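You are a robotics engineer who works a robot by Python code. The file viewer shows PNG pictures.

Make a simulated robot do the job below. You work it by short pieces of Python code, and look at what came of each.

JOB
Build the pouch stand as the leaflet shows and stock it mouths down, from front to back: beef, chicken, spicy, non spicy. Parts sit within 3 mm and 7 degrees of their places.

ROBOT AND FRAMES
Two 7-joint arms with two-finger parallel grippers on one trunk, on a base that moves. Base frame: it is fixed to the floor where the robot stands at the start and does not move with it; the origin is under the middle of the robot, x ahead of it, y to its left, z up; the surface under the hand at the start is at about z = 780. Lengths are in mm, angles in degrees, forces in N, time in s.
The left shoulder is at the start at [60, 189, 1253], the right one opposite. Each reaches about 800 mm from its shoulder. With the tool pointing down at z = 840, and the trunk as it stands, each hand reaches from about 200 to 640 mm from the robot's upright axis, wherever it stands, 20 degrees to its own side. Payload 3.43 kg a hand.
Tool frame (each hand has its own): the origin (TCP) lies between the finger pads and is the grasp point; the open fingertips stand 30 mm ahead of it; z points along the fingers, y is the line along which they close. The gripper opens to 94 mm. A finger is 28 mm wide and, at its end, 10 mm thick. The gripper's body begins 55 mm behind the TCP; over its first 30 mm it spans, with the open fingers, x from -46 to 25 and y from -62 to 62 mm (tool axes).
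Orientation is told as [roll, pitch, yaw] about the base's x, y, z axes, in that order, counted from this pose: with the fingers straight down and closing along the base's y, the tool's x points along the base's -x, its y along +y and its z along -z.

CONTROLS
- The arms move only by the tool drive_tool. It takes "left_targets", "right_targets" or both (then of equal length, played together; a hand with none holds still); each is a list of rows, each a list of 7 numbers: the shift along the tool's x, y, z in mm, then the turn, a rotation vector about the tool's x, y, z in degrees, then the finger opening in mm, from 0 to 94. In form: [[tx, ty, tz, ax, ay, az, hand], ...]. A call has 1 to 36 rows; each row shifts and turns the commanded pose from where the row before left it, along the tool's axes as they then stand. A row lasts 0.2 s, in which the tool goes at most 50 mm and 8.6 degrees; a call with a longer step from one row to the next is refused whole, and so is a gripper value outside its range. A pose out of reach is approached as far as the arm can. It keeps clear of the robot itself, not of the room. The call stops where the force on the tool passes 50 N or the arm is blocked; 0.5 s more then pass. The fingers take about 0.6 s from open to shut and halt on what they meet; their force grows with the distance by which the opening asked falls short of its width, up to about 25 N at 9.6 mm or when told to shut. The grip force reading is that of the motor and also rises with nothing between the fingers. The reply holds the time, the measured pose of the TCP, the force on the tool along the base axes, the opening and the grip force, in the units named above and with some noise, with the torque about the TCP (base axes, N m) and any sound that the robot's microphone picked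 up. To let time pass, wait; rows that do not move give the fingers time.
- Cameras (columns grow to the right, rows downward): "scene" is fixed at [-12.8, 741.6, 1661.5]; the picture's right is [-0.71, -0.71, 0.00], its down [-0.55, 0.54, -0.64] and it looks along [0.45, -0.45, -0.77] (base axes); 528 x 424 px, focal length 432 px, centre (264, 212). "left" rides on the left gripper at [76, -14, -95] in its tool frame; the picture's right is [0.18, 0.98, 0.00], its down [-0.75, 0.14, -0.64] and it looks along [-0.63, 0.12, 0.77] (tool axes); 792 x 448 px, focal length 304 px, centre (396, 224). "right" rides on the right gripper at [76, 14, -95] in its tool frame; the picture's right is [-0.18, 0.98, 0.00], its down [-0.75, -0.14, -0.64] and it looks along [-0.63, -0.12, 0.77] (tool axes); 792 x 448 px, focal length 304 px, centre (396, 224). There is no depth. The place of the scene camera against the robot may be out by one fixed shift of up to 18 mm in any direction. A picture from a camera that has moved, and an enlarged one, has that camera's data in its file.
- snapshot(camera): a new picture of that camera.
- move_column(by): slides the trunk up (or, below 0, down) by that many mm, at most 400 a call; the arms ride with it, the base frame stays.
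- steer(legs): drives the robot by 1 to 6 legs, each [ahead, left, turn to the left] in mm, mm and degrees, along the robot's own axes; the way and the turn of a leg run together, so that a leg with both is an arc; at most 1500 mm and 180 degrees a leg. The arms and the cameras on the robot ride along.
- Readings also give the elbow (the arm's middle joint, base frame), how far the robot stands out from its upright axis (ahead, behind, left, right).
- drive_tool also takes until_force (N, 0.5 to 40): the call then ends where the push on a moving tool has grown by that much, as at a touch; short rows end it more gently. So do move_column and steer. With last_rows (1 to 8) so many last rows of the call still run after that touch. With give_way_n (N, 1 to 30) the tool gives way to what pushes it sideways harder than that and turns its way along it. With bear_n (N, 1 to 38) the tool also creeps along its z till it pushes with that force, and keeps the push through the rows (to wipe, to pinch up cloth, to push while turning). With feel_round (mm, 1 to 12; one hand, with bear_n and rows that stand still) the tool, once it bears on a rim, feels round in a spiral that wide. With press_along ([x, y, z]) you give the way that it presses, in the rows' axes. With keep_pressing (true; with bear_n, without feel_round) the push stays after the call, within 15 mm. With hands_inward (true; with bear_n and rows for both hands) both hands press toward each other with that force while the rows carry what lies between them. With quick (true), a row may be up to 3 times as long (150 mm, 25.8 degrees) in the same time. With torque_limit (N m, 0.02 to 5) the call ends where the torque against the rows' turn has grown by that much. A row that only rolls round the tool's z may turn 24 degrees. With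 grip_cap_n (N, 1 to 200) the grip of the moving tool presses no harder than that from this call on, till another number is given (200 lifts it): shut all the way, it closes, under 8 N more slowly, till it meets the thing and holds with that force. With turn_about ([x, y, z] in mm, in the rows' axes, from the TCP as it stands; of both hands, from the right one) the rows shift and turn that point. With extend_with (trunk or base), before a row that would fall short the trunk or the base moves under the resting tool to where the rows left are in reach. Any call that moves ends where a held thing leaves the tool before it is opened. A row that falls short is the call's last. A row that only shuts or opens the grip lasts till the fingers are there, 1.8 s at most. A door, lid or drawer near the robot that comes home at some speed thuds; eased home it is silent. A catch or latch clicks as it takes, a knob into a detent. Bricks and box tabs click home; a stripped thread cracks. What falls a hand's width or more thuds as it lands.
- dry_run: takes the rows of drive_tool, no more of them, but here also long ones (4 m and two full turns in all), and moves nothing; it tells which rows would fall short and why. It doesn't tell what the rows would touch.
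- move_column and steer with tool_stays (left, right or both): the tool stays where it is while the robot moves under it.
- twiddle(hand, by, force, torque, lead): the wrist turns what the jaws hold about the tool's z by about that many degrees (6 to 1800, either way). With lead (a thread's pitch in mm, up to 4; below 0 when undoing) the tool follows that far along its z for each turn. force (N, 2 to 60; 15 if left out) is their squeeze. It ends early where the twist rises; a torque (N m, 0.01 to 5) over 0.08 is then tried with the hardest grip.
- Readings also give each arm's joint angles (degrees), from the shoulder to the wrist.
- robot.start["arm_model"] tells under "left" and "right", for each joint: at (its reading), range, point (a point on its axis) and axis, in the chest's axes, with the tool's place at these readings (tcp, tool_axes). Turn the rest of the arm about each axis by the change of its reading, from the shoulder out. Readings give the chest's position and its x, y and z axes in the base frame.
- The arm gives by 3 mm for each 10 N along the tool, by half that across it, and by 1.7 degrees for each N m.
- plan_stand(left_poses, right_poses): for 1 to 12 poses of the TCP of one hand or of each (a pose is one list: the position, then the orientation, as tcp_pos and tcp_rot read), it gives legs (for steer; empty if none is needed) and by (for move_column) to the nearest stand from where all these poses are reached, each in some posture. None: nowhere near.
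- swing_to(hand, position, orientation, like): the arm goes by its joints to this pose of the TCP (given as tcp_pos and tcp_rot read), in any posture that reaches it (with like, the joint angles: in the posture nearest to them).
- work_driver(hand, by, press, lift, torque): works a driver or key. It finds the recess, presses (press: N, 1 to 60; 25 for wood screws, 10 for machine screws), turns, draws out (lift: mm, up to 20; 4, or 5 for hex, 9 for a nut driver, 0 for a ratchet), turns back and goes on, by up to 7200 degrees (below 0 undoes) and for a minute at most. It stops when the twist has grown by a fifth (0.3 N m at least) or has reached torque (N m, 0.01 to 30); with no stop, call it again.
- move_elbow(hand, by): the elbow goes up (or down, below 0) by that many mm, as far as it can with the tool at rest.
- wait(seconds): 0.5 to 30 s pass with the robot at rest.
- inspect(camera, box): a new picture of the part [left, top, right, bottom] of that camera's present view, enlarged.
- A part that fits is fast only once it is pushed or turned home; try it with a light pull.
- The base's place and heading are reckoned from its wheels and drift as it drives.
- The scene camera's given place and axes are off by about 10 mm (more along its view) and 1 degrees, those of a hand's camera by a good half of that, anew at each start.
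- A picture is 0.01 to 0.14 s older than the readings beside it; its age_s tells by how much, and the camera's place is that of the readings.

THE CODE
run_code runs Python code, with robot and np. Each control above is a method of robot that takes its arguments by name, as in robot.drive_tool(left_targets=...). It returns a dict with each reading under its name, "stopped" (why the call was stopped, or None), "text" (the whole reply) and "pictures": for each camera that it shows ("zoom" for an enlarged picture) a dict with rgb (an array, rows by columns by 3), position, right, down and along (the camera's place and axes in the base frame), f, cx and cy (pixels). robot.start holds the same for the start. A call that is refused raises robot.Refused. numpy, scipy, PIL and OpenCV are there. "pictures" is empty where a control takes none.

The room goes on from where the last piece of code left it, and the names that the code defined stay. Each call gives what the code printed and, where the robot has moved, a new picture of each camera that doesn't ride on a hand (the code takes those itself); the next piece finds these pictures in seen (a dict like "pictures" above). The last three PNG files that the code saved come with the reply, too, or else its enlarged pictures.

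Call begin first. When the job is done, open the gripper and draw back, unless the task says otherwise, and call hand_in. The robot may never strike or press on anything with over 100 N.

Request:
begin()

```text
The code runs in /workdir/runs/start0.
t: 0.0
left_tcp_pos: [322.2, 259.8, 1118.6]
left_tcp_rot: [0.0, 0.1, 0.1]
left_ft_force: [-0.4, 0.5, 0.0]
left_torque: [0.0, 0.0, 0.0]
left_gripper_width: 93.8
left_gripper_force: 0.1
left_joint angles: [15.2, 3.5, 20.7, 126.1, 0.0, 29.7, -15.2]
left_elbow: [161.9, 218.3, 1546.2]
right_tcp_pos: [339.6, -82.5, 1109.1]
right_tcp_rot: [-0.1, 0.2, 0.0]
right_ft_force: [0.4, -0.1, -0.1]
right_torque: [0.02, -0.01, 0.03]
right_gripper_width: 93.9
right_gripper_force: 0.0
right_joint angles: [-20.8, 10.6, 17.6, 122.2, 0.0, 29.6, 20.8]
right_elbow: [185.6, -140.8, 1533.8]
trunk travel left (down, up): [-825.0, 165.0]
robot x, y, heading: [-3.1, -1.6, 0.0]
stands out: [392.0, 230.0, 322.0, 273.0]
chest position: [1.4, 0.2, 1253.3]
chest axes: [[1.0, 0.0, -0.001], [0.0, 1.0, -0.0005], [0.001, 0.0005, 1.0]]
at 0 s; pictures: scene
```

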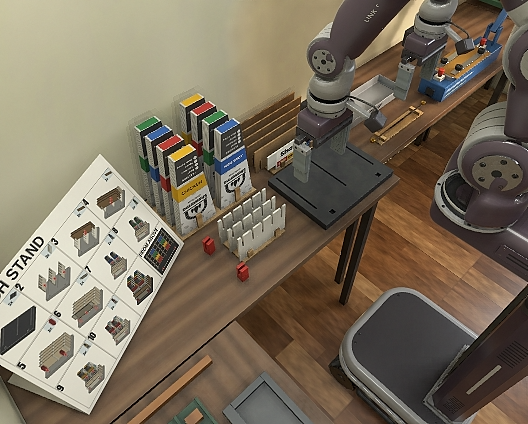

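```python
from PIL import Image
import json
print(robot.start.keys())
for k,v in robot.start.items():
    if k not in('pictures',): print(k, v if k!='text' else '')
def save(p,name):
    Image.fromarray(p['rgb']).save(name)
r=robot.snapshot(camera='left'); save(r['pictures']['left'],'l.png'); 
print({k:v for k,v in r['pictures']['left'].items() if k!='rgb'})
r=robot.snapshot(camera='right'); save(r['pictures']['right'],'r.png')
r=robot.inspect(camera='scene',box=[0,140,200,424]); print(r['pictures'].keys()); save(r['pictures']['zoom'],'z.png')
```

```text
dict_keys(['stopped', 'text', 't', 'left_tcp_pos', 'left_tcp_rot', 'left_ft_force', 'left_torque', 'left_gripper_width', 'left_gripper_force', 'left_joint angles', 'left_elbow', 'right_tcp_pos', 'right_tcp_rot', 'right_ft_force', 'right_torque', 'right_gripper_width', 'right_gripper_force', 'right_joint angles', 'right_elbow', 'trunk travel left (down, up)', 'robot x, y, heading', 'stands out', 'chest position', 'chest axes', 'pictures', 'arm_model'])
stopped None
text 
t 0.0
left_tcp_pos [322.2, 259.8, 1118.6]
left_tcp_rot [0.0, 0.1, 0.1]
left_ft_force [-0.4, 0.5, 0.0]
left_torque [0.0, 0.0, 0.0]
left_gripper_width 93.8
left_gripper_force 0.1
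left_joint angles [15.2, 3.5, 20.7, 126.1, 0.0, 29.7, -15.2]
left_elbow [161.9, 218.3, 1546.2]
right_tcp_pos [339.6, -82.5, 1109.1]
right_tcp_rot [-0.1, 0.2, 0.0]
right_ft_force [0.4, -0.1, -0.1]
right_torque [0.02, -0.01, 0.03]
right_gripper_width 93.9
right_gripper_force 0.0
right_joint angles [-20.8, 10.6, 17.6, 122.2, 0.0, 29.6, 20.8]
right_elbow [185.6, -140.8, 1533.8]
trunk travel left (down, up) [-825.0, 165.0]
robot x, y, heading [-3.1, -1.6, 0.0]
stands out [392.0, 230.0, 322.0, 273.0]
chest position [1.4, 0.2, 1253.3]
chest axes [[1.0, 0.0, -0.001], [0.0, 1.0, -0.0005], [0.001, 0.0005, 1.0]]
arm_model {'left': {'at': [15.16, 3.48, 20.69, 126.11, -0.01, 29.72, -15.16], 'range': [[-129.0, 129.0], [-18.0, 155.0], [-26.0, 95.0], [2.0, 147.0], [-164.0, 164.0], [-115.0, 55.0], [-172.0, 172.0]], 'point': [[58.9, 188.3, -99.5], [58.8, 188.2, 0.5], [67.9, 190.7, 159.0], [161.1, 215.9, 289.8], [231.6, 235.0, 231.9], [319.8, 259.0, 72.2], [319.9, 259.0, 2.2]], 'axis': [[-0.001, -0.0005, 1.0], [-0.2616, 0.9652, 0.0002], [-0.2616, 0.9652, 0.0002], [-0.2616, 0.9652, 0.0002], [-0.4794, -0.1301, 0.8679], [-0.2615, 0.9652, 0.0003], [-0.0009, -0.0005, 1.0]], 'slides': [False, False, False, False, False, False, False], 'tcp': [320.0, 259.1, -132.8], 'tool_axes': [[-1.0, 0.0, -0.0009], [0.0, 1.0, 0.0005], [0.0009, 0.0005, -1.0]]}, 'right': {'at': [-20.81, 10.59, 17.64, 122.17, 0.0, 29.61, 20.8], 'range': [[-129.0, 129.0], [-18.0, 155.0], [-26.0, 95.0], [2.0, 147.0], [-164.0, 164.0], [-115.0, 55.0], [-172.0, 172.0]], 'point': [[58.9, -189.4, -99.6], [58.8, -189.4, 0.4], [85.9, -179.1, 156.5], [184.6, -141.7, 280.0], [252.8, -115.7, 222.0], [337.9, -83.4, 62.2], [337.9, -83.3, -7.8]], 'axis': [[0.001, 0.0005, -1.0], [-0.3553, 0.9348, 0.0001], [-0.3553, 0.9348, 0.0001], [-0.3553, 0.9348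, 0.0001], [0.4626, 0.1759, -0.8689], [-0.3553, 0.9348, 0.0001], [0.0008, 0.0004, -1.0]], 'slides': [False, False, False, False, False, False, False], 'tcp': [338.0, -83.3, -142.8], 'tool_axes': [[-1.0, -0.0002, -0.0008], [-0.0002, 1.0, 0.0004], [0.0008, 0.0004, -1.0]]}}
{'position': array([ 245.3,  248.3, 1213.5]), 'right': array([-1.829e-01,  9.831e-01, -3.000e-04]), 'down': array([0.7539, 0.1405, 0.6417]), 'along': array([ 0.631,  0.117, -0.767]), 'f': 304.3, 'cx': 396.0, 'cy': 224.0, 'age_s': 0.031}
dict_keys(['zoom'])
at 0 s; pictures: l.png, r.png, z.png
```

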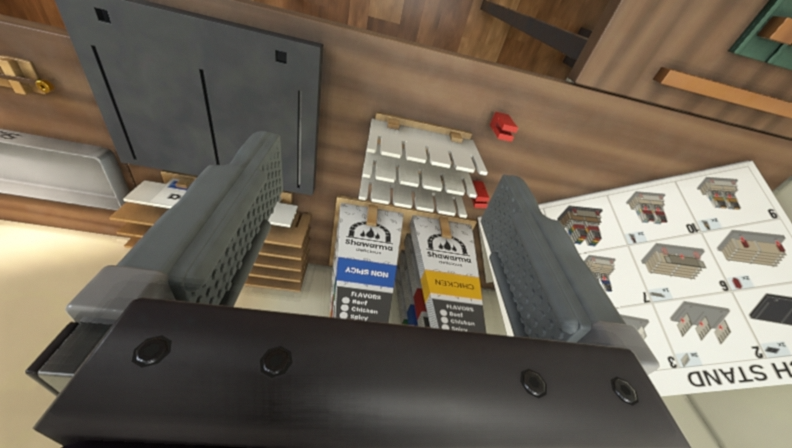

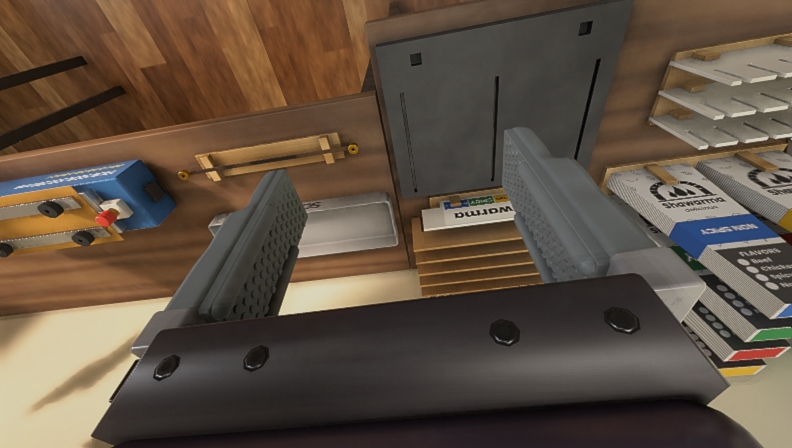

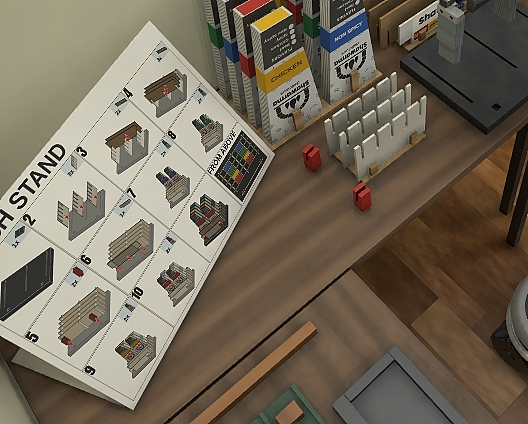

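```python
import cv2
def zoom(cam,box,name=None,rot=False):
    r=robot.inspect(camera=cam,box=[int(b) for b in box]); p=r['pictures']['zoom']
    if name:
        im=p['rgb'][::-1,::-1] if rot else p['rgb']
        Image.fromarray(np.ascontiguousarray(im)).save(name)
    return p
p=zoom('scene',[0,150,190,420]); print(p['rgb'].shape,{k:v for k,v in p.items() if k!='rgb'})
zoom('left',[530,150,792,400],'z1.png',True)
zoom('scene',[110,70,310,230],'z2.png')
zoom('scene',[190,170,310,290],'z3.png')
```

```text
(424, 528, 3) {'position': array([ -12.8,  741.6, 1661.5]), 'right': array([-0.7067, -0.7076,  0.    ]), 'down': array([-0.5452,  0.5445, -0.6374]), 'along': array([ 0.451 , -0.4504, -0.7705]), 'f': 678.9, 'cx': 414.6, 'cy': 97.4, 'age_s': 0.099}
at 0 s; pictures: z1.png, z2.png, z3.png
```

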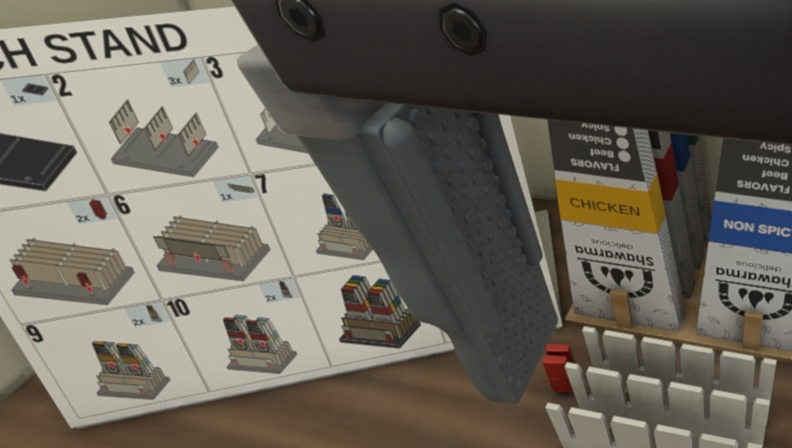

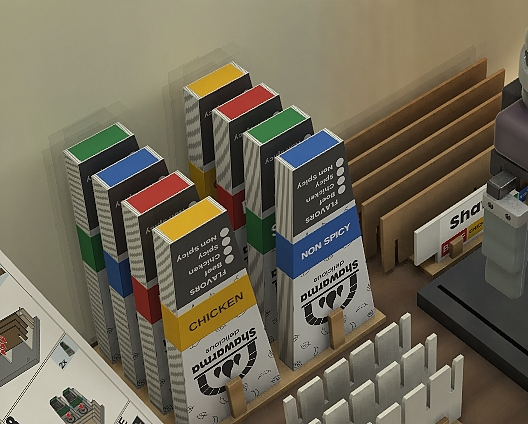

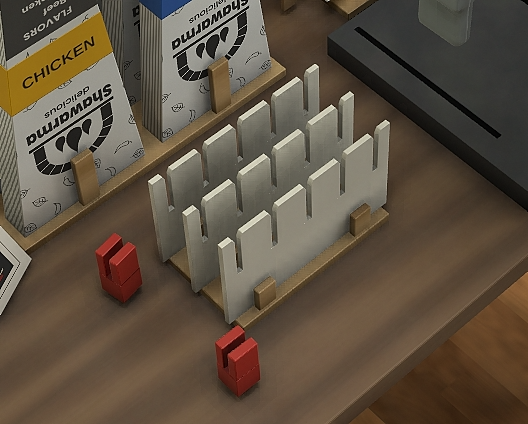

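```python
from scipy.spatial.transform import Rotation as Rot
R0=np.diag([-1.,1,-1])
def rpy2R(r): return Rot.from_euler('xyz',r,degrees=True).as_matrix()@R0
def R2rpy(R): return Rot.from_matrix(R@R0).as_euler('xyz',degrees=True)
def ray(p,u,v):
    d=np.array(p['along'])+np.array(p['right'])*(u-p['cx'])/p['f']+np.array(p['down'])*(v-p['cy'])/p['f']
    return np.array(p['position'],float),d/np.linalg.norm(d)
def onz(p,u,v,z):
    o,d=ray(p,u,v); return o+d*(z-o[2])/d[2]
def onplane(p,u,v,pt,n):
    o,d=ray(p,u,v); n=np.array(n,float); return o+d*((np.array(pt)-o)@n)/(d@n)
def proj(p,X):
    d=np.array(X,float)-p['position']; z=d@p['along']
    return np.stack([p['cx']+p['f']*(d@p['right'])/z, p['cy']+p['f']*(d@p['down'])/z],-1)
def tri(*obs):
    A=np.zeros((3,3));b=np.zeros(3);rs=[]
    for p,u,v in obs:
        o,d=ray(p,u,v);M=np.eye(3)-np.outer(d,d);A+=M;b+=M@o;rs.append((o,M))
    X=np.linalg.solve(A,b)
    return X,[round(float(np.linalg.norm(M@(X-o))),2) for o,M in rs]
np.set_printoptions(precision=1,suppress=True,linewidth=160)
S0=robot.snapshot(camera='scene')['pictures']['scene']
L0=robot.snapshot(camera='left')['pictures']['left']
Rr0=robot.snapshot(camera='right')['pictures']['right']
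for n,(u,v) in dict(leafA=(90,412),leafB=(183,243),clip1=(209,252),clip2=(242,281),base1=(325,229),base2=(268,186),base3=(393,174),tabcorner=(400,179)).items(): print(n,onz(S0,u,v,780))
print(tri((S0,209,241),(L0,480,190)),tri((S0,242,267),(L0,505,127)))
print(tri((Rr0,586,28),(L0,281,57)),tri((Rr0,417,59),(L0,102,15)))
```

```text
leafA [387. 813. 780.]
leafB [575.1 440.5 780. ]
clip1 [508.4 412.2 780. ]
clip2 [391.4 410.6 780. ]
base1 [352.7 155.6 780. ]
base2 [561.8 152.  780. ]
base3 [ 342.6 -133.7  780. ]
tabcorner [ 317.3 -131.   780. ]
(array([480.8, 417.2, 841. ]), [12.98, 12.98]) (array([377.1, 411.3, 846.9]), [8.76, 8.76])
(array([350.2, 128.3, 808.7]), [1.27, 1.27]) (array([343.8, -59. , 814.7]), [2.67, 2.67])
at 0 s; pictures: none, as the robot has not moved
```

```python
ST={'r':robot.start}
GR={'left':94.,'right':94.}
def upd(r):
    if 'left_tcp_pos' in r or 'right_tcp_pos' in r:
        d=dict(ST['r']); d.update(r); ST['r']=d
    return r
def pose(h):
    r=ST['r']; return np.array(r[h+'_tcp_pos'],float),rpy2R(r[h+'_tcp_rot'])
def rows_to(p0,Ra,p1,Rb,g,step=45,astep=8,n=None):
    rv=Rot.from_matrix(Ra.T@Rb).as_rotvec(degrees=True)
    if n is None: n=max(1,int(np.ceil(np.linalg.norm(p1-p0)/step)),int(np.ceil(np.linalg.norm(rv)/astep)))
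    rows=[];R=Ra
    for i in range(n):
        t=R.T@((p1-p0)/n); rows.append([*map(float,t),*map(float,rv/n),float(g)])
        R=R@Rot.from_rotvec(rv/n,degrees=True).as_matrix()
    return rows
def rep(r,h):
    print(h,'t',r.get('t'),'pos',r.get(h+'_tcp_pos'),'rot',r.get(h+'_tcp_rot'),'F',r.get(h+'_ft_force'),'T',r.get(h+'_torque'),'w',r.get(h+'_gripper_width'),'gf',r.get(h+'_gripper_force'),'stop',r.get('stopped'))
def drive(h,rows,quiet=False,**kw):
    r=upd(robot.drive_tool(**{h+'_targets':rows},**kw))
    GR[h]=rows[-1][6]
    if not quiet: rep(r,h)
    return r
def plan(h,wps,g=None,step=45,astep=8):
    p0,Ra=pose(h); rows=[]
    if g is None: g=GR[h]
    for p,rot in wps:
        p=p0 if p is None else np.array(p,float)
        Rb=Ra if rot is None else (np.array(rot) if np.ndim(rot)==2 else rpy2R(rot))
        rows+=rows_to(p0,Ra,p,Rb,g,step,astep); p0,Ra=p,Rb
    return rows
def goto(h,p,rot=None,g=None,step=45,astep=8,quiet=False,**kw):
    rows=plan(h,[(p,rot)],g,step,astep)
    while rows:
        r=drive(h,rows[:36],quiet=quiet,**kw); rows=rows[36:]
        if r['stopped']: break
    return r
def dry(h,wps):
    r=robot.dry_run(**{h+'_targets':plan(h,wps,step=400,astep=90)}); print(r['text']); return r
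def snap(cam,name=None):
    r=robot.snapshot(camera=cam); p=r['pictures'][cam]
    if name: Image.fromarray(np.ascontiguousarray(p['rgb'])).save(name)
    return p
CAM={'left':np.array([76,-14,-95.]),'right':np.array([76,14,-95.])}
R=rpy2R([0,-26,18]); tcp=np.array([300,550,1130.])-R@CAM['left']; print(tcp)
dry('left',[(tcp,R)])
```

```text
[ 400.2  597.3 1077.9]
every row is in reach
at 0 s; pictures: scene
```

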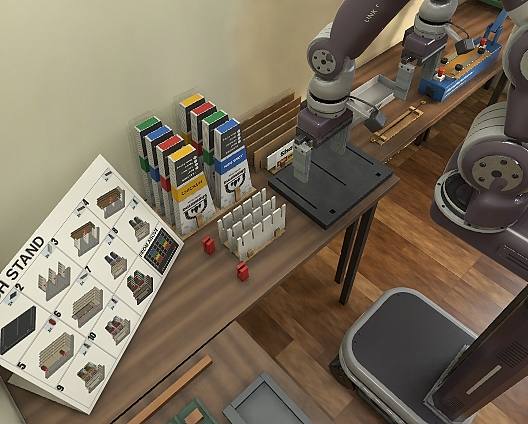

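```python
goto('left',tcp,R)
p=snap('left'); Image.fromarray(np.ascontiguousarray(p['rgb'][::-1,::-1])).save('l.png'); LA=p
```

```text
left t 2.9 pos [402.3, 597.9, 1078.9] rot [-0.1, -26.1, 18.1] F [-0.9, -0.2, -0.9] T [-0.02, 0.0, -0.04] w 93.8 gf 0.1 stop None
at 3 s; pictures: scene, l.png
```

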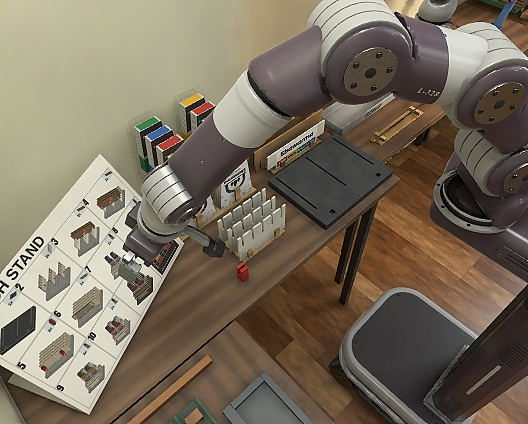

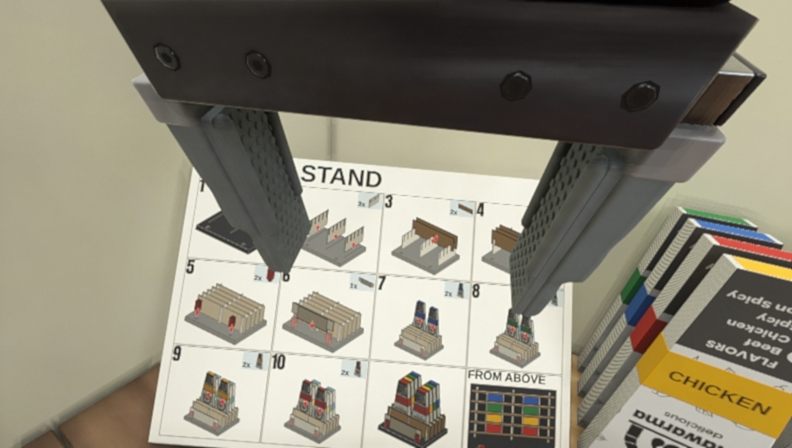

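```python
def zr(cam,box,name):  # box in the rotated picture
    l,t,r,b=box
    return zoom(cam,[792-r,448-b,792-l,448-t],name,True)
zr('left',[290,180,530,290],'z1.png')
zr('left',[170,255,380,355],'z2.png')
zr('left',[360,345,570,448],'z3.png')
```

```text
at 3 s; pictures: z1.png, z2.png, z3.png
```

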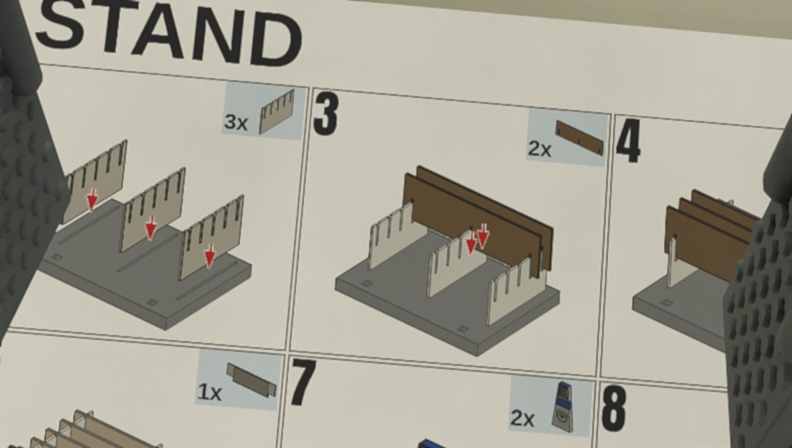

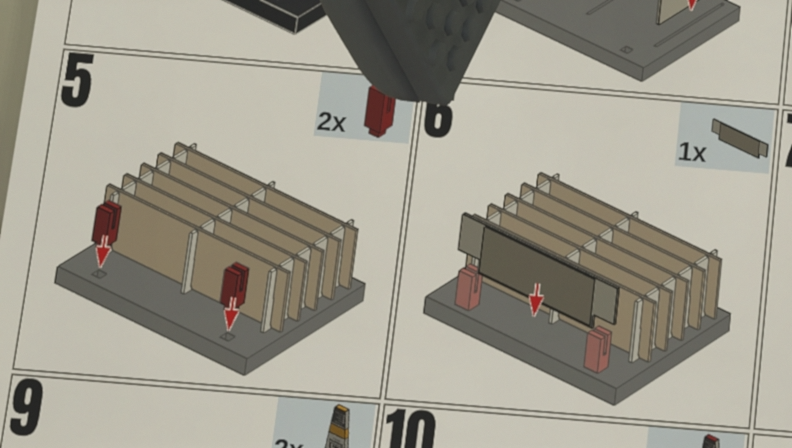

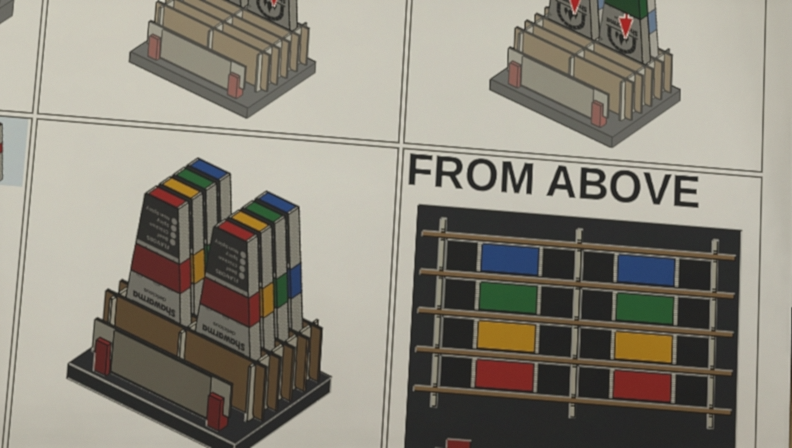

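```python
R=rpy2R([0,-45,18]); tcp=np.array([310,560,1110.])-R@CAM['left']; print(tcp)
goto('left',tcp,R)
p=snap('left'); Image.fromarray(np.ascontiguousarray(p['rgb'][::-1,::-1])).save('l.png'); LB=p
```

```text
[ 420.7  610.7 1096.6]
left t 4.3 pos [419.3, 610.2, 1096.0] rot [0.0, -45.0, 17.9] F [-0.2, -1.0, -0.4] T [0.02, 0.01, 0.02] w 93.8 gf 0.1 stop None
at 4 s; pictures: scene, l.png
```

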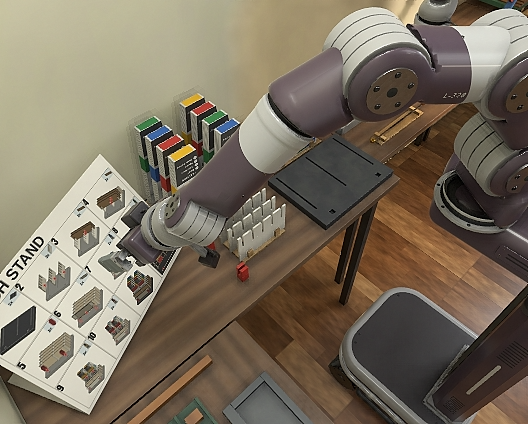

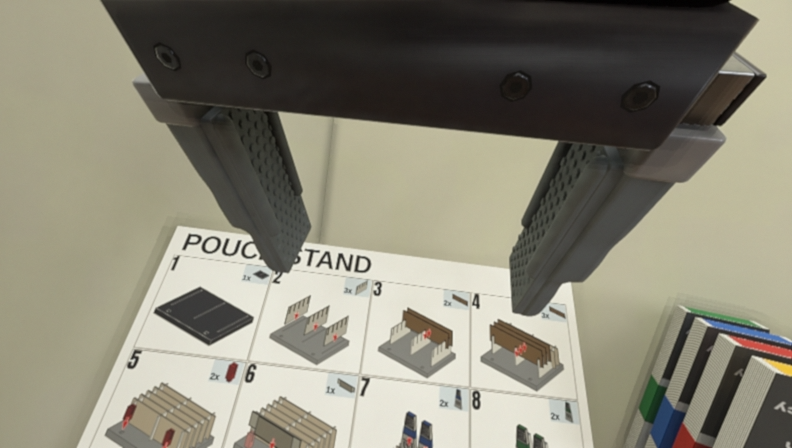

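```python
zr('left',[130,250,370,375],'z1.png')
zr('left',[360,275,590,400],'z2.png')
zr('left',[220,355,380,448],'z3.png')
```

```text
at 4 s; pictures: z1.png, z2.png, z3.png
```

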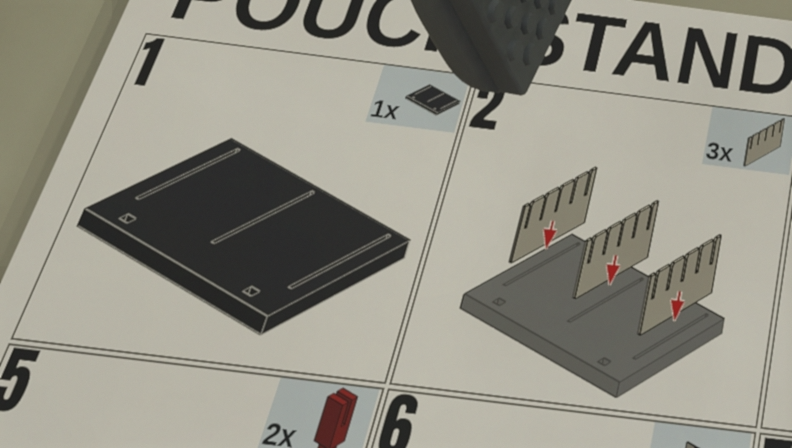

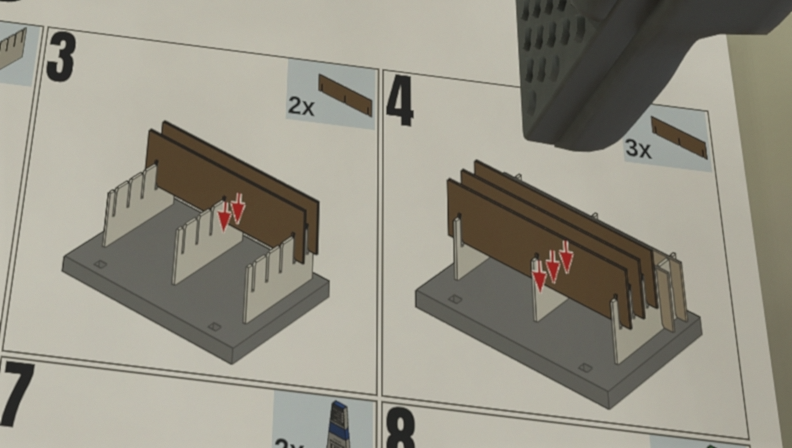

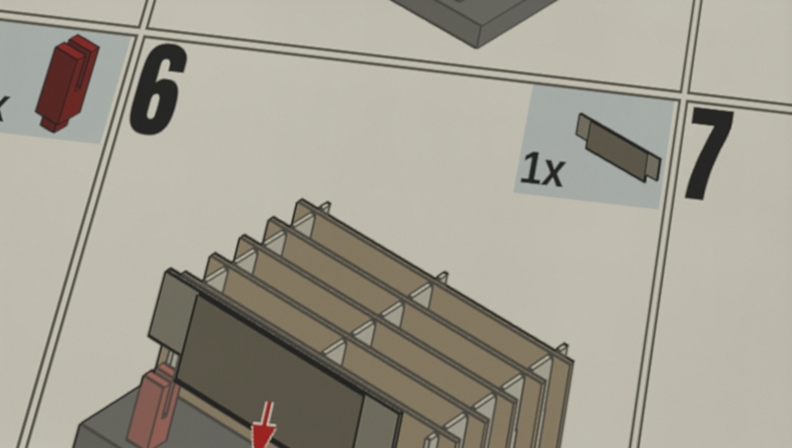

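```python
R=rpy2R([0,-20,18]); tcp=np.array([310,560,1060.])-R@CAM['left']; print(tcp)
goto('left',tcp,R)
p=snap('left'); Image.fromarray(np.ascontiguousarray(p['rgb'][::-1,::-1])).save('l.png'); LC=p
zr('left',[280,180,520,320],'z1.png')
zr('left',[400,270,640,420],'z2.png')
```

```text
[404.5 605.4 996.7]
left t 5.6 pos [403.5, 604.8, 997.0] rot [0.2, -19.8, 17.7] F [-0.6, 0.7, 0.1] T [-0.01, -0.02, -0.01] w 93.8 gf 0.1 stop None
at 6 s; pictures: scene, l.png, z1.png, z2.png
```

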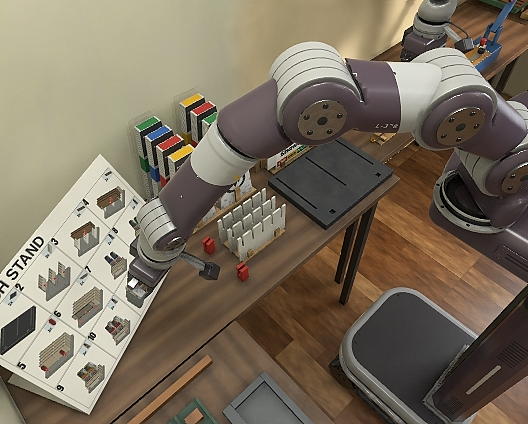

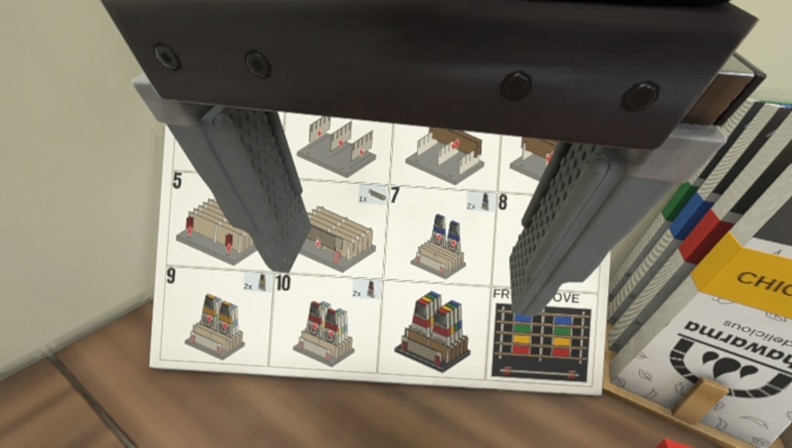

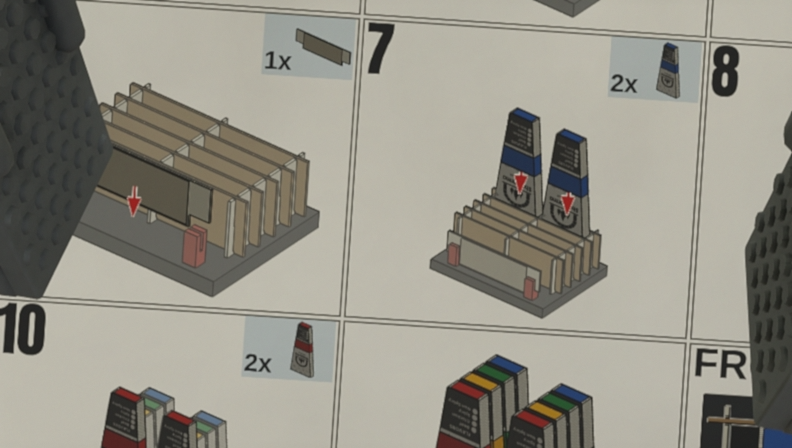

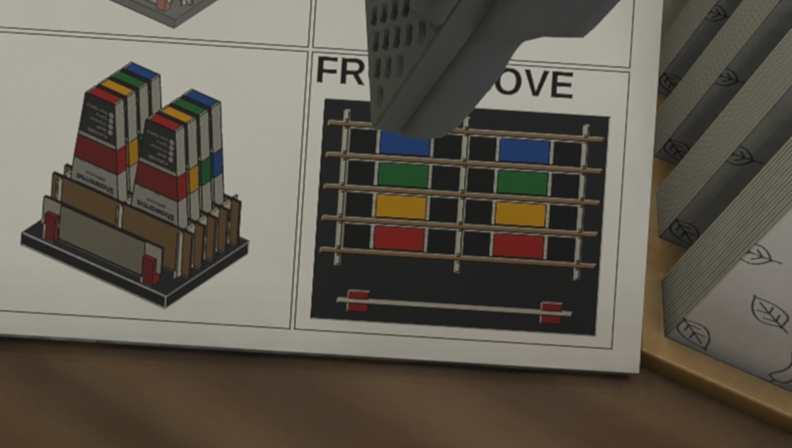

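```python
VIEWS=[]
def view(h,name=None,rot=True):
    r=robot.snapshot(camera=h); upd(r); p=r['pictures'][h]
    p['tcp'],p['R']=pose(h); p['hand']=h
    VIEWS.append(p)
    if name: Image.fromarray(np.ascontiguousarray(p['rgb'][::-1,::-1] if rot else p['rgb'])).save(name)
    return p
r=robot.snapshot(camera='left'); print(r.keys()); print(r['text'])
goto('left',[380,560,1100],[0,-10,10])
goto('left',[400,340,1080],[0,-10,-10])
V1=view('left','l1.png')
goto('left',[400,100,1080],[0,-10,-10]) if False else None
```

```text
dict_keys(['stopped', 'text', 'taken', 'pictures'])
taken
left t 6.7 pos [378.0, 557.9, 1100.5] rot [-0.2, -10.3, 10.5] F [-0.6, 1.1, -0.1] T [-0.01, 0.01, -0.02] w 93.8 gf 0.0 stop None
left t 8.2 pos [400.5, 340.6, 1079.0] rot [0.2, -9.6, -10.5] F [0.6, -0.4, 0.9] T [-0.01, 0.03, 0.01] w 93.8 gf 0.0 stop None
at 8 s; pictures: scene, l1.png
```

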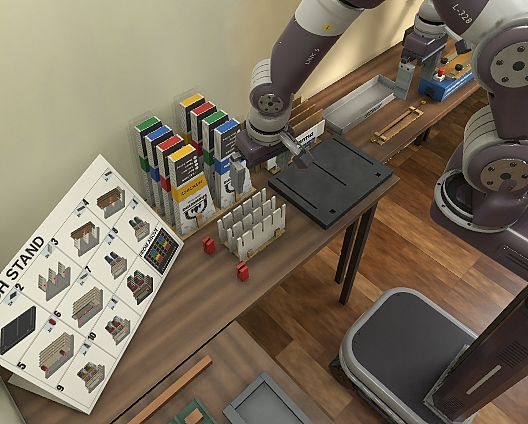

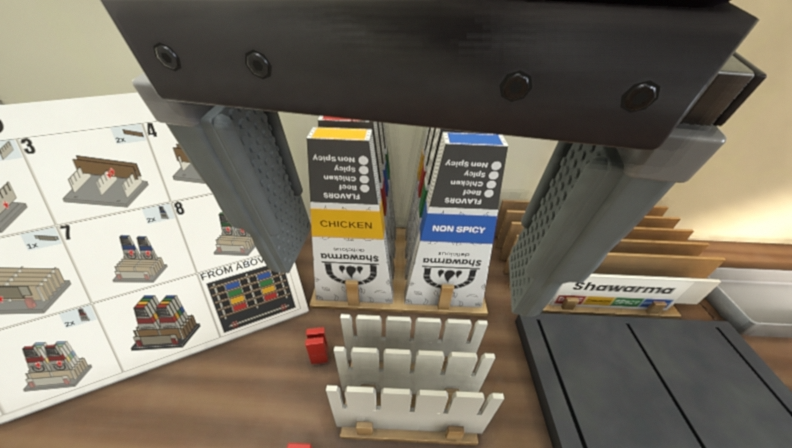

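```python
import time
t0=time.time()
CAL=[V1]
def hires(h,k=2):
    # stitched k-times picture
    W,H=792,448; out=np.zeros((H*k,W*k,3),np.uint8)
    for i in range(k):
        for j in range(k):
            p=robot.inspect(camera=h,box=[W*j//k,H*i//k,W*(j+1)//k,H*(i+1)//k])['pictures']['zoom']
            out[i*H:(i+1)*H,j*W:(j+1)*W]=p['rgb']
            if i==0 and j==0: q=dict(p)
    q['rgb']=out; q['tcp'],q['R']=pose(h); q['hand']=h
    return q
q=hires('left'); print({k:v for k,v in q.items() if k!='rgb'}); print({k:v for k,v in V1.items() if k!='rgb'}); print(time.time()-t0)
Image.fromarray(np.ascontiguousarray(q['rgb'][::-1,::-1])).save('l1.png')
```

```text
{'position': array([ 308.6,  344.4, 1160. ]), 'right': array([-0.,  1., -0.]), 'down': array([0.7, 0. , 0.8]), 'along': array([ 0.8, -0. , -0.7]), 'f': 608.7, 'cx': 792.0, 'cy': 448.0, 'age_s': 0.031, 'tcp': array([ 400.5,  340.6, 1079. ]), 'R': array([[-1. ,  0.2,  0.2],
       [ 0.2,  1. , -0. ],
       [-0.2,  0. , -1. ]]), 'hand': 'left'}
{'position': array([ 308.6,  344.4, 1160. ]), 'right': array([-0.,  1., -0.]), 'down': array([0.7, 0. , 0.8]), 'along': array([ 0.8, -0. , -0.7]), 'f': 304.3, 'cx': 396.0, 'cy': 224.0, 'age_s': 0.031, 'tcp': array([ 400.5,  340.6, 1079. ]), 'R': array([[-1. ,  0.2,  0.2],
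       [ 0.2,  1. , -0. ],
       [-0.2,  0. , -1. ]]), 'hand': 'left'}
5.961272478103638
at 8 s; pictures: l1.png
```

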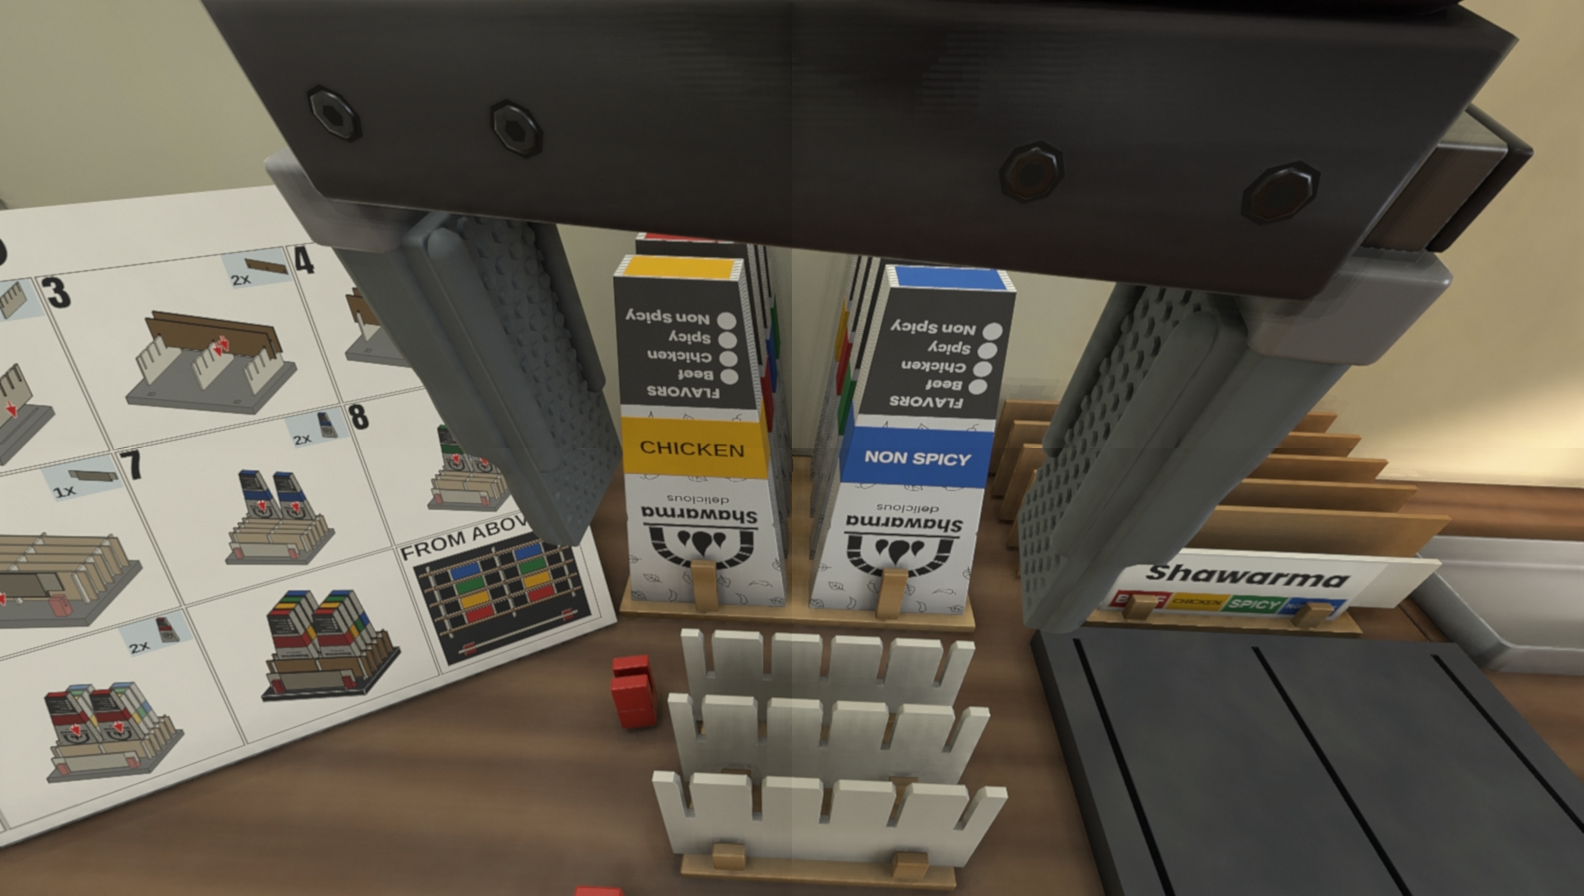

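```python
CAL=[q]
poses=[([400,420,1070],[0,-10,-35]),([390,330,1040],[0,-15,25]),([430,260,1080],[0,0,40]),([380,430,1050],[-20,-15,0]),([390,330,1080],[20,-20,0]),([440,380,1090],[0,10,0]),([380,400,1000],[0,-25,-5]),([370,400,1000],[0,0,15])]
for P,rot in poses:
    r=goto('left',P,rot)
    r=upd(robot.wait(seconds=0.5))
    CAL.append(hires('left'))
ims=[cv2.resize(c['rgb'][::-1,::-1],(528,299),interpolation=cv2.INTER_AREA) for c in CAL]
Image.fromarray(np.vstack([np.hstack(ims[i*3:i*3+3]) for i in range(3)])).save('m.png')
```

```text
left t 10.0 pos [398.9, 421.8, 1071.0] rot [0.0, -10.5, -34.7] F [-0.1, 0.2, 0.9] T [0.0, -0.02, -0.01] w 93.8 gf 0.1 stop None
left t 12.6 pos [390.3, 328.7, 1039.5] rot [0.3, -14.9, 24.8] F [0.2, -0.6, -1.0] T [0.02, 0.02, 0.0] w 93.8 gf 0.0 stop None
left t 16.3 pos [400.3, 310.5, 1049.2] rot [-0.2, -11.1, 29.0] F [-0.4, -0.7, 0.2] T [0.0, 0.0, 0.01] w 93.8 gf 0.0 stop None
left t 17.3 pos [400.9, 312.1, 1049.3] rot [-0.1, -11.1, 28.7] F [0.3, -0.2, -0.4] T [0.02, 0.0, 0.03] w 93.8 gf 0.0 stop None
left t 19.4 pos [397.2, 328.5, 1079.7] rot [17.9, -16.6, 3.1] F [-0.1, 0.0, -0.2] T [0.0, 0.0, 0.0] w 93.8 gf 0.0 stop None
left t 20.8 pos [413.4, 348.2, 1082.8] rot [11.6, -7.3, 3.0] F [0.1, -0.1, 0.5] T [-0.03, 0.02, 0.01] w 93.8 gf 0.0 stop None
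left t 22.0 pos [410.5, 352.3, 1076.5] rot [10.8, -8.5, 2.1] F [-0.4, 1.0, -0.3] T [-0.01, -0.03, 0.0] w 93.8 gf 0.1 stop None
left t 23.2 pos [407.3, 354.1, 1072.1] rot [10.3, -8.4, 2.8] F [-0.8, 1.0, 0.6] T [-0.04, -0.03, -0.01] w 93.8 gf 0.0 stop None
at 24 s; pictures: scene, m.png
```

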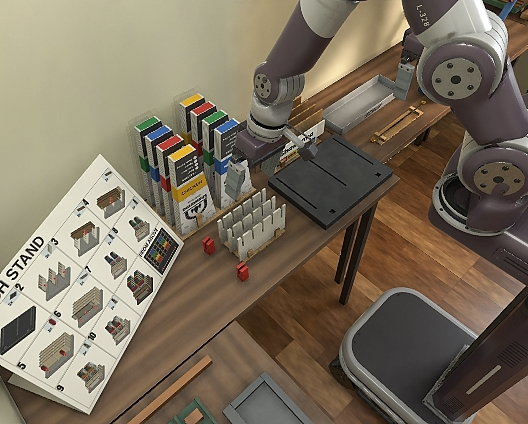

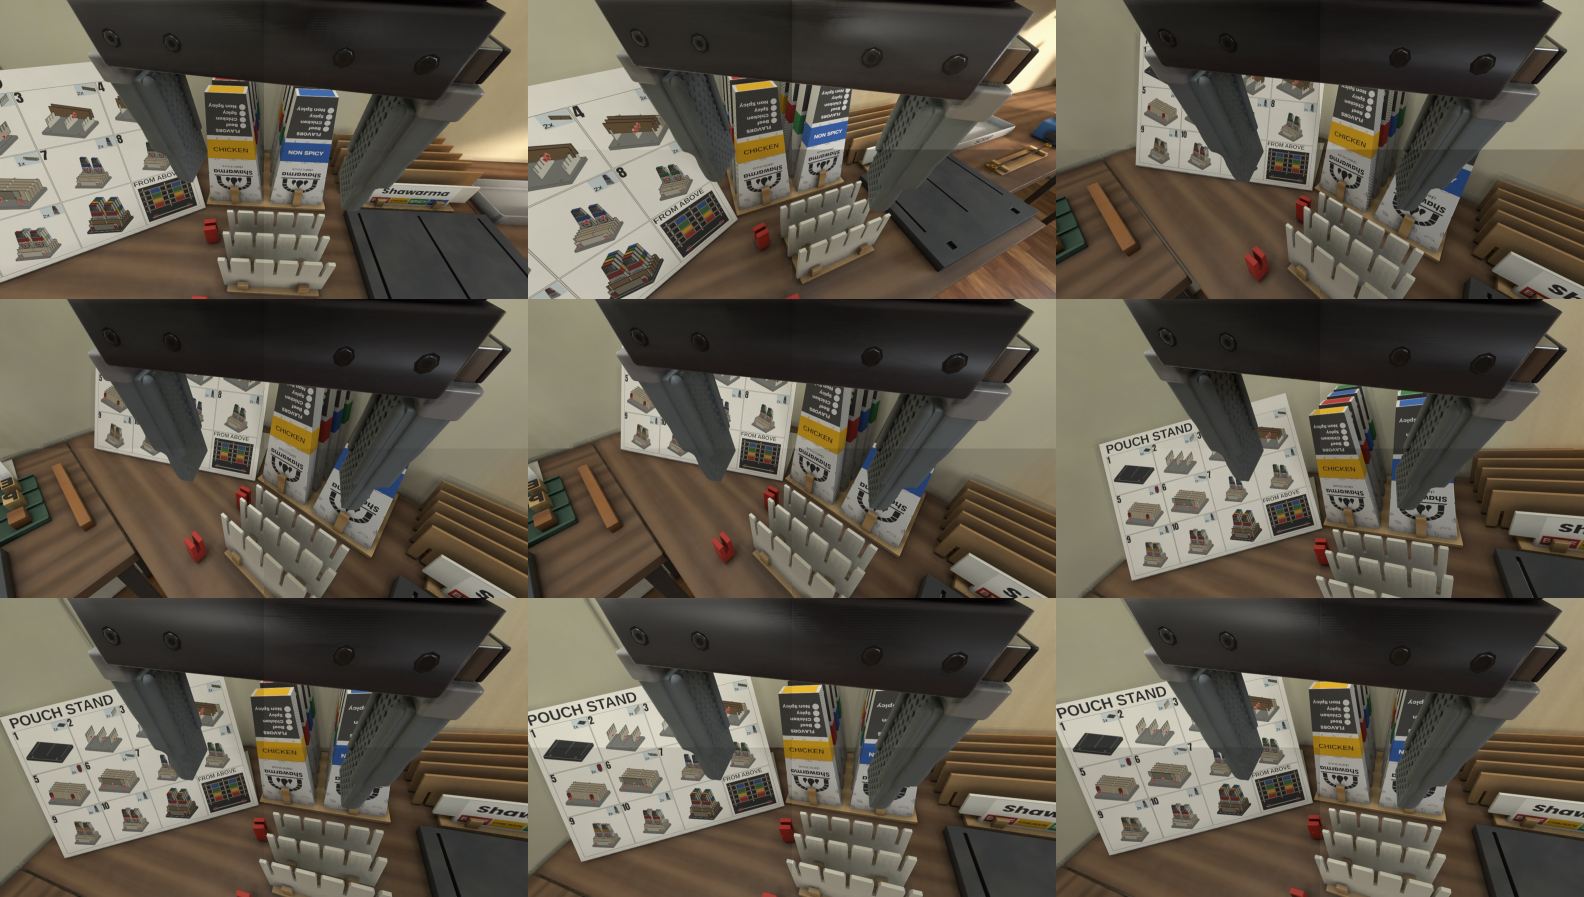

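```python
print(ST['r']['text'])
r=goto('left',[380,400,1080],[0,-10,0]); print(r['text'])
```

```text
t: 23.7
left_tcp_pos: [407.2, 354.1, 1072.1]
left_tcp_rot: [10.3, -8.4, 2.8]
left_ft_force: [-0.6, -0.2, 0.8]
left_mean force: [-0.38, 0.24, 0.25]
left_torque: [0.0, -0.03, 0.03]
left_gripper_width: 93.8
left_gripper_force: 0.1
left_joint angles: [21.7, 37.6, -13.4, 130.1, 153.2, -15.8, -172.9]
left_elbow: [239.3, 259.0, 1498.0]
right_tcp_pos: [340.6, -82.5, 1108.3]
right_tcp_rot: [-0.2, 0.2, 0.0]
right_ft_force: [1.4, 0.3, 0.0]
right_mean force: [0.2, -0.11, 0.44]
right_torque: [0.01, -0.04, 0.02]
right_gripper_width: 93.9
right_gripper_force: 0.0
right_joint angles: [-20.9, 25.1, -11.5, 137.7, 0.0, 28.8, 20.9]
right_elbow: [187.9, -141.1, 1533.8]
trunk travel left (down, up): [-817.0, 173.0]
robot x, y, heading: [-3.1, -1.6, 0.0]
stands out: [446.0, 230.0, 417.0, 273.0]
chest position: [1.4, 1.0, 1245.2]
chest axes: [[1.0, 0.0, -0.0014], [0.0, 1.0, -0.0008], [0.0014, 0.0008, 1.0]]
left t 24.0 pos [406.5, 353.3, 1071.8] rot [10.3, -8.5, 2.8] F [0.2, 0.9, -0.8] T [0.01, -0.01, -0.01] w 93.8 gf 0.0 stop None
t: 24.0
left_tcp_pos: [406.5, 353.3, 1071.8]
left_tcp_rot: [10.3, -8.5, 2.8]
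left_ft_force: [0.2, 0.9, -0.8]
left_torque: [0.01, -0.01, -0.01]
left_gripper_width: 93.8
left_gripper_force: 0.0
left_joint angles: [21.8, 37.5, -13.3, 130.3, 153.0, -15.6, -172.7]
left_elbow: [238.7, 259.3, 1503.0]
left hand out of reach, approached as far as the arm can: row 1 (row 1: joint 7 at its end (1 is at the shoulder); short by 26.0 mm and 6.0 degrees)
right_tcp_pos: [340.6, -82.5, 1108.3]
right_tcp_rot: [-0.2, 0.2, 0.0]
right_ft_force: [-0.4, 0.7, -1.1]
right_torque: [-0.01, 0.04, -0.01]
right_gripper_width: 93.9
right_gripper_force: 0.1
right_joint angles: [-20.9, 25.1, -11.5, 137.7, 0.0, 28.8, 20.9]
right_elbow: [187.9, -141.1, 1533.8]
left joints allow a turn about the tool's z of: [0.0, -340.0]
trunk travel left (down, up): [-817.0, 173.0]
robot x, y, heading: [-3.1, -1.6, 0.0]
stands out: [445.0, 230.0, 417.0, 273.0]
chest position: [1.4, 1.0, 1245.2]
chest axes: [[1.0, 0.0, -0.0014], [0.0, 1.0, -0.0007], [0.0014, 0.0007, 1.0]]
at 24 s; pictures: scene
```

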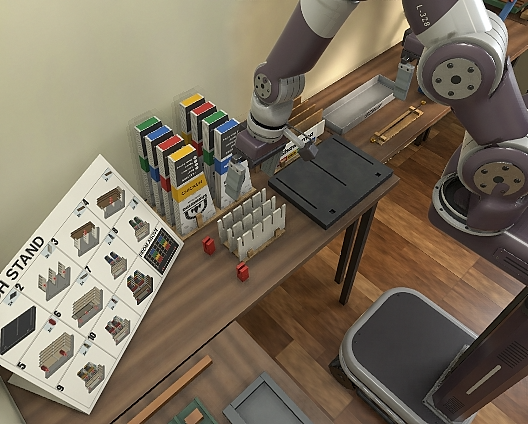

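```python
KNOWN=('t:','left_','right_','trunk travel','robot x','stands out','chest ')
def extra(r):
    return [l for l in r['text'].split('\n') if l and not l.startswith(KNOWN)]
def rep(r,h):
    print(h,'t',r.get('t'),'pos',r.get(h+'_tcp_pos'),'rot',r.get(h+'_tcp_rot'),'F',r.get(h+'_mean force',r.get(h+'_ft_force')),'T',r.get(h+'_torque'),'w',r.get(h+'_gripper_width'),'gf',r.get(h+'_gripper_force'),'J',[round(j) for j in r.get(h+'_joint angles',[])],'STOP '+str(r['stopped']) if r.get('stopped') else '',*extra(r))
def short(r): return any('out of reach' in l for l in extra(r))
def goto(h,p,rot=None,g=None,step=45,astep=8,quiet=False,**kw):
    rows=plan(h,[(p,rot)],g,step,astep)
    while rows:
        r=drive(h,rows[:36],quiet=quiet,**kw); rows=rows[36:]
        if short(r):
            if quiet: rep(r,h)
            raise RuntimeError('short')
        if r['stopped']:
            if quiet: rep(r,h)
            break
    return r
r=upd(robot.move_column(by=120)); rep(r,'left')
r=upd(robot.swing_to(hand='left',position=[360,330,1200],orientation=[0,0,0],like=[15.2,3.5,20.7,126.1,0,29.7,-15.2])); rep(r,'left'); print(r['chest position'])
```

```text
left t 26.0 pos [406.9, 355.5, 1192.0] rot [10.3, -8.4, 2.8] F [0.5, 0.5, -0.7] T [0.0, 0.04, 0.0] w 93.8 gf 0.2 J [22, 37, -12, 129, 153, -16, -173] 
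left t 29.3 pos [360.5, 330.1, 1198.8] rot [0.2, 0.3, 0.1] F [0.9, -0.3, -2.4] T [-0.04, 0.09, 0.01] w 93.8 gf 0.1 J [25, 22, 8, 121, 0, 29, -24] 
[0.9, 1.1, 1359.5]
at 29 s; pictures: scene
```

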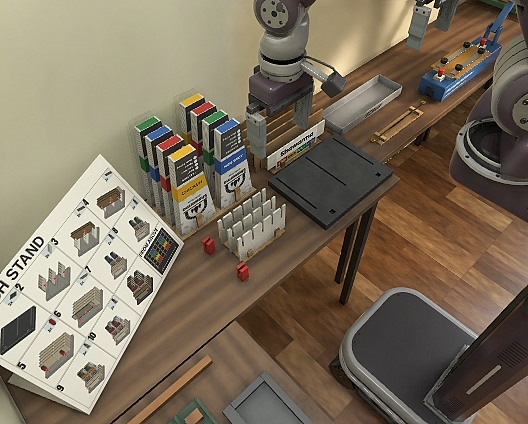

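```python
r=upd(robot.move_column(by=-110)); rep(r,'left')
CAL=[CAL[i] for i in (0,1,2,3,5,6)]
poses=[([430,260,1080],[0,0,40]),([430,380,1090],[0,10,0]),([420,430,1060],[-15,5,-30]),([400,400,1000],[0,0,0]),([380,300,1000],[0,0,-10]),([420,400,1000],[0,5,60])]
for P,rot in poses:
    r=goto('left',P,rot)
    r=upd(robot.wait(seconds=0.5))
    CAL.append(hires('left'))
ims=[cv2.resize(c['rgb'][::-1,::-1],(528,299),interpolation=cv2.INTER_AREA) for c in CAL[6:]]
Image.fromarray(np.vstack([np.hstack(ims[i*3:i*3+3]) for i in range(2)])).save('m.png')
```

```text
left t 31.2 pos [360.3, 328.7, 1090.1] rot [0.1, 0.1, 0.1] F [0.2, -0.1, -0.1] T [0.01, 0.01, -0.02] w 93.8 gf 0.1 J [25, 23, 8, 121, 0, 28, -25] 
left t 32.8 pos [429.0, 260.0, 1080.0] rot [0.0, 0.1, 40.1] F [-0.3, -0.2, 0.0] T [-0.02, 0.02, -0.01] w 93.8 gf 0.1 J [11, 30, 7, 111, 0, 32, 29]  left joints allow a turn about the tool's z of: [200.0, -140.0]
left t 35.1 pos [429.2, 380.7, 1090.6] rot [-0.2, 9.9, -0.1] F [-0.6, -0.3, -0.4] T [-0.01, -0.03, 0.02] w 93.8 gf 0.1 J [26, 40, 2, 94, -5, 52, -22]  left joints allow a turn about the tool's z of: [150.0, -190.0]
left t 36.7 pos [425.4, 408.8, 1070.7] rot [-8.9, 7.9, -17.6] F [0.1, -0.6, -0.3] T [-0.02, 0.01, 0.01] w 93.8 gf 0.1 J [31, 46, 2, 89, 0, 55, -48]  left hand out of reach, approached as far as the arm can: row 3 (row 3: joint 6 at its end (1 is at the shoulder); short by 10.0 mm and 6.0 degrees) left joints allow a turn about the tool's z of: [120.0, -220.0]
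Traceback (most recent call last):
  File "code15", line 6, in <module>
    r=goto('left',P,rot)
  File "code14", line 14, in goto
    raise RuntimeError('short')
RuntimeError: short
at 37 s; pictures: scene, 104_zoom.png, 105_zoom.png, 106_zoom.png
```

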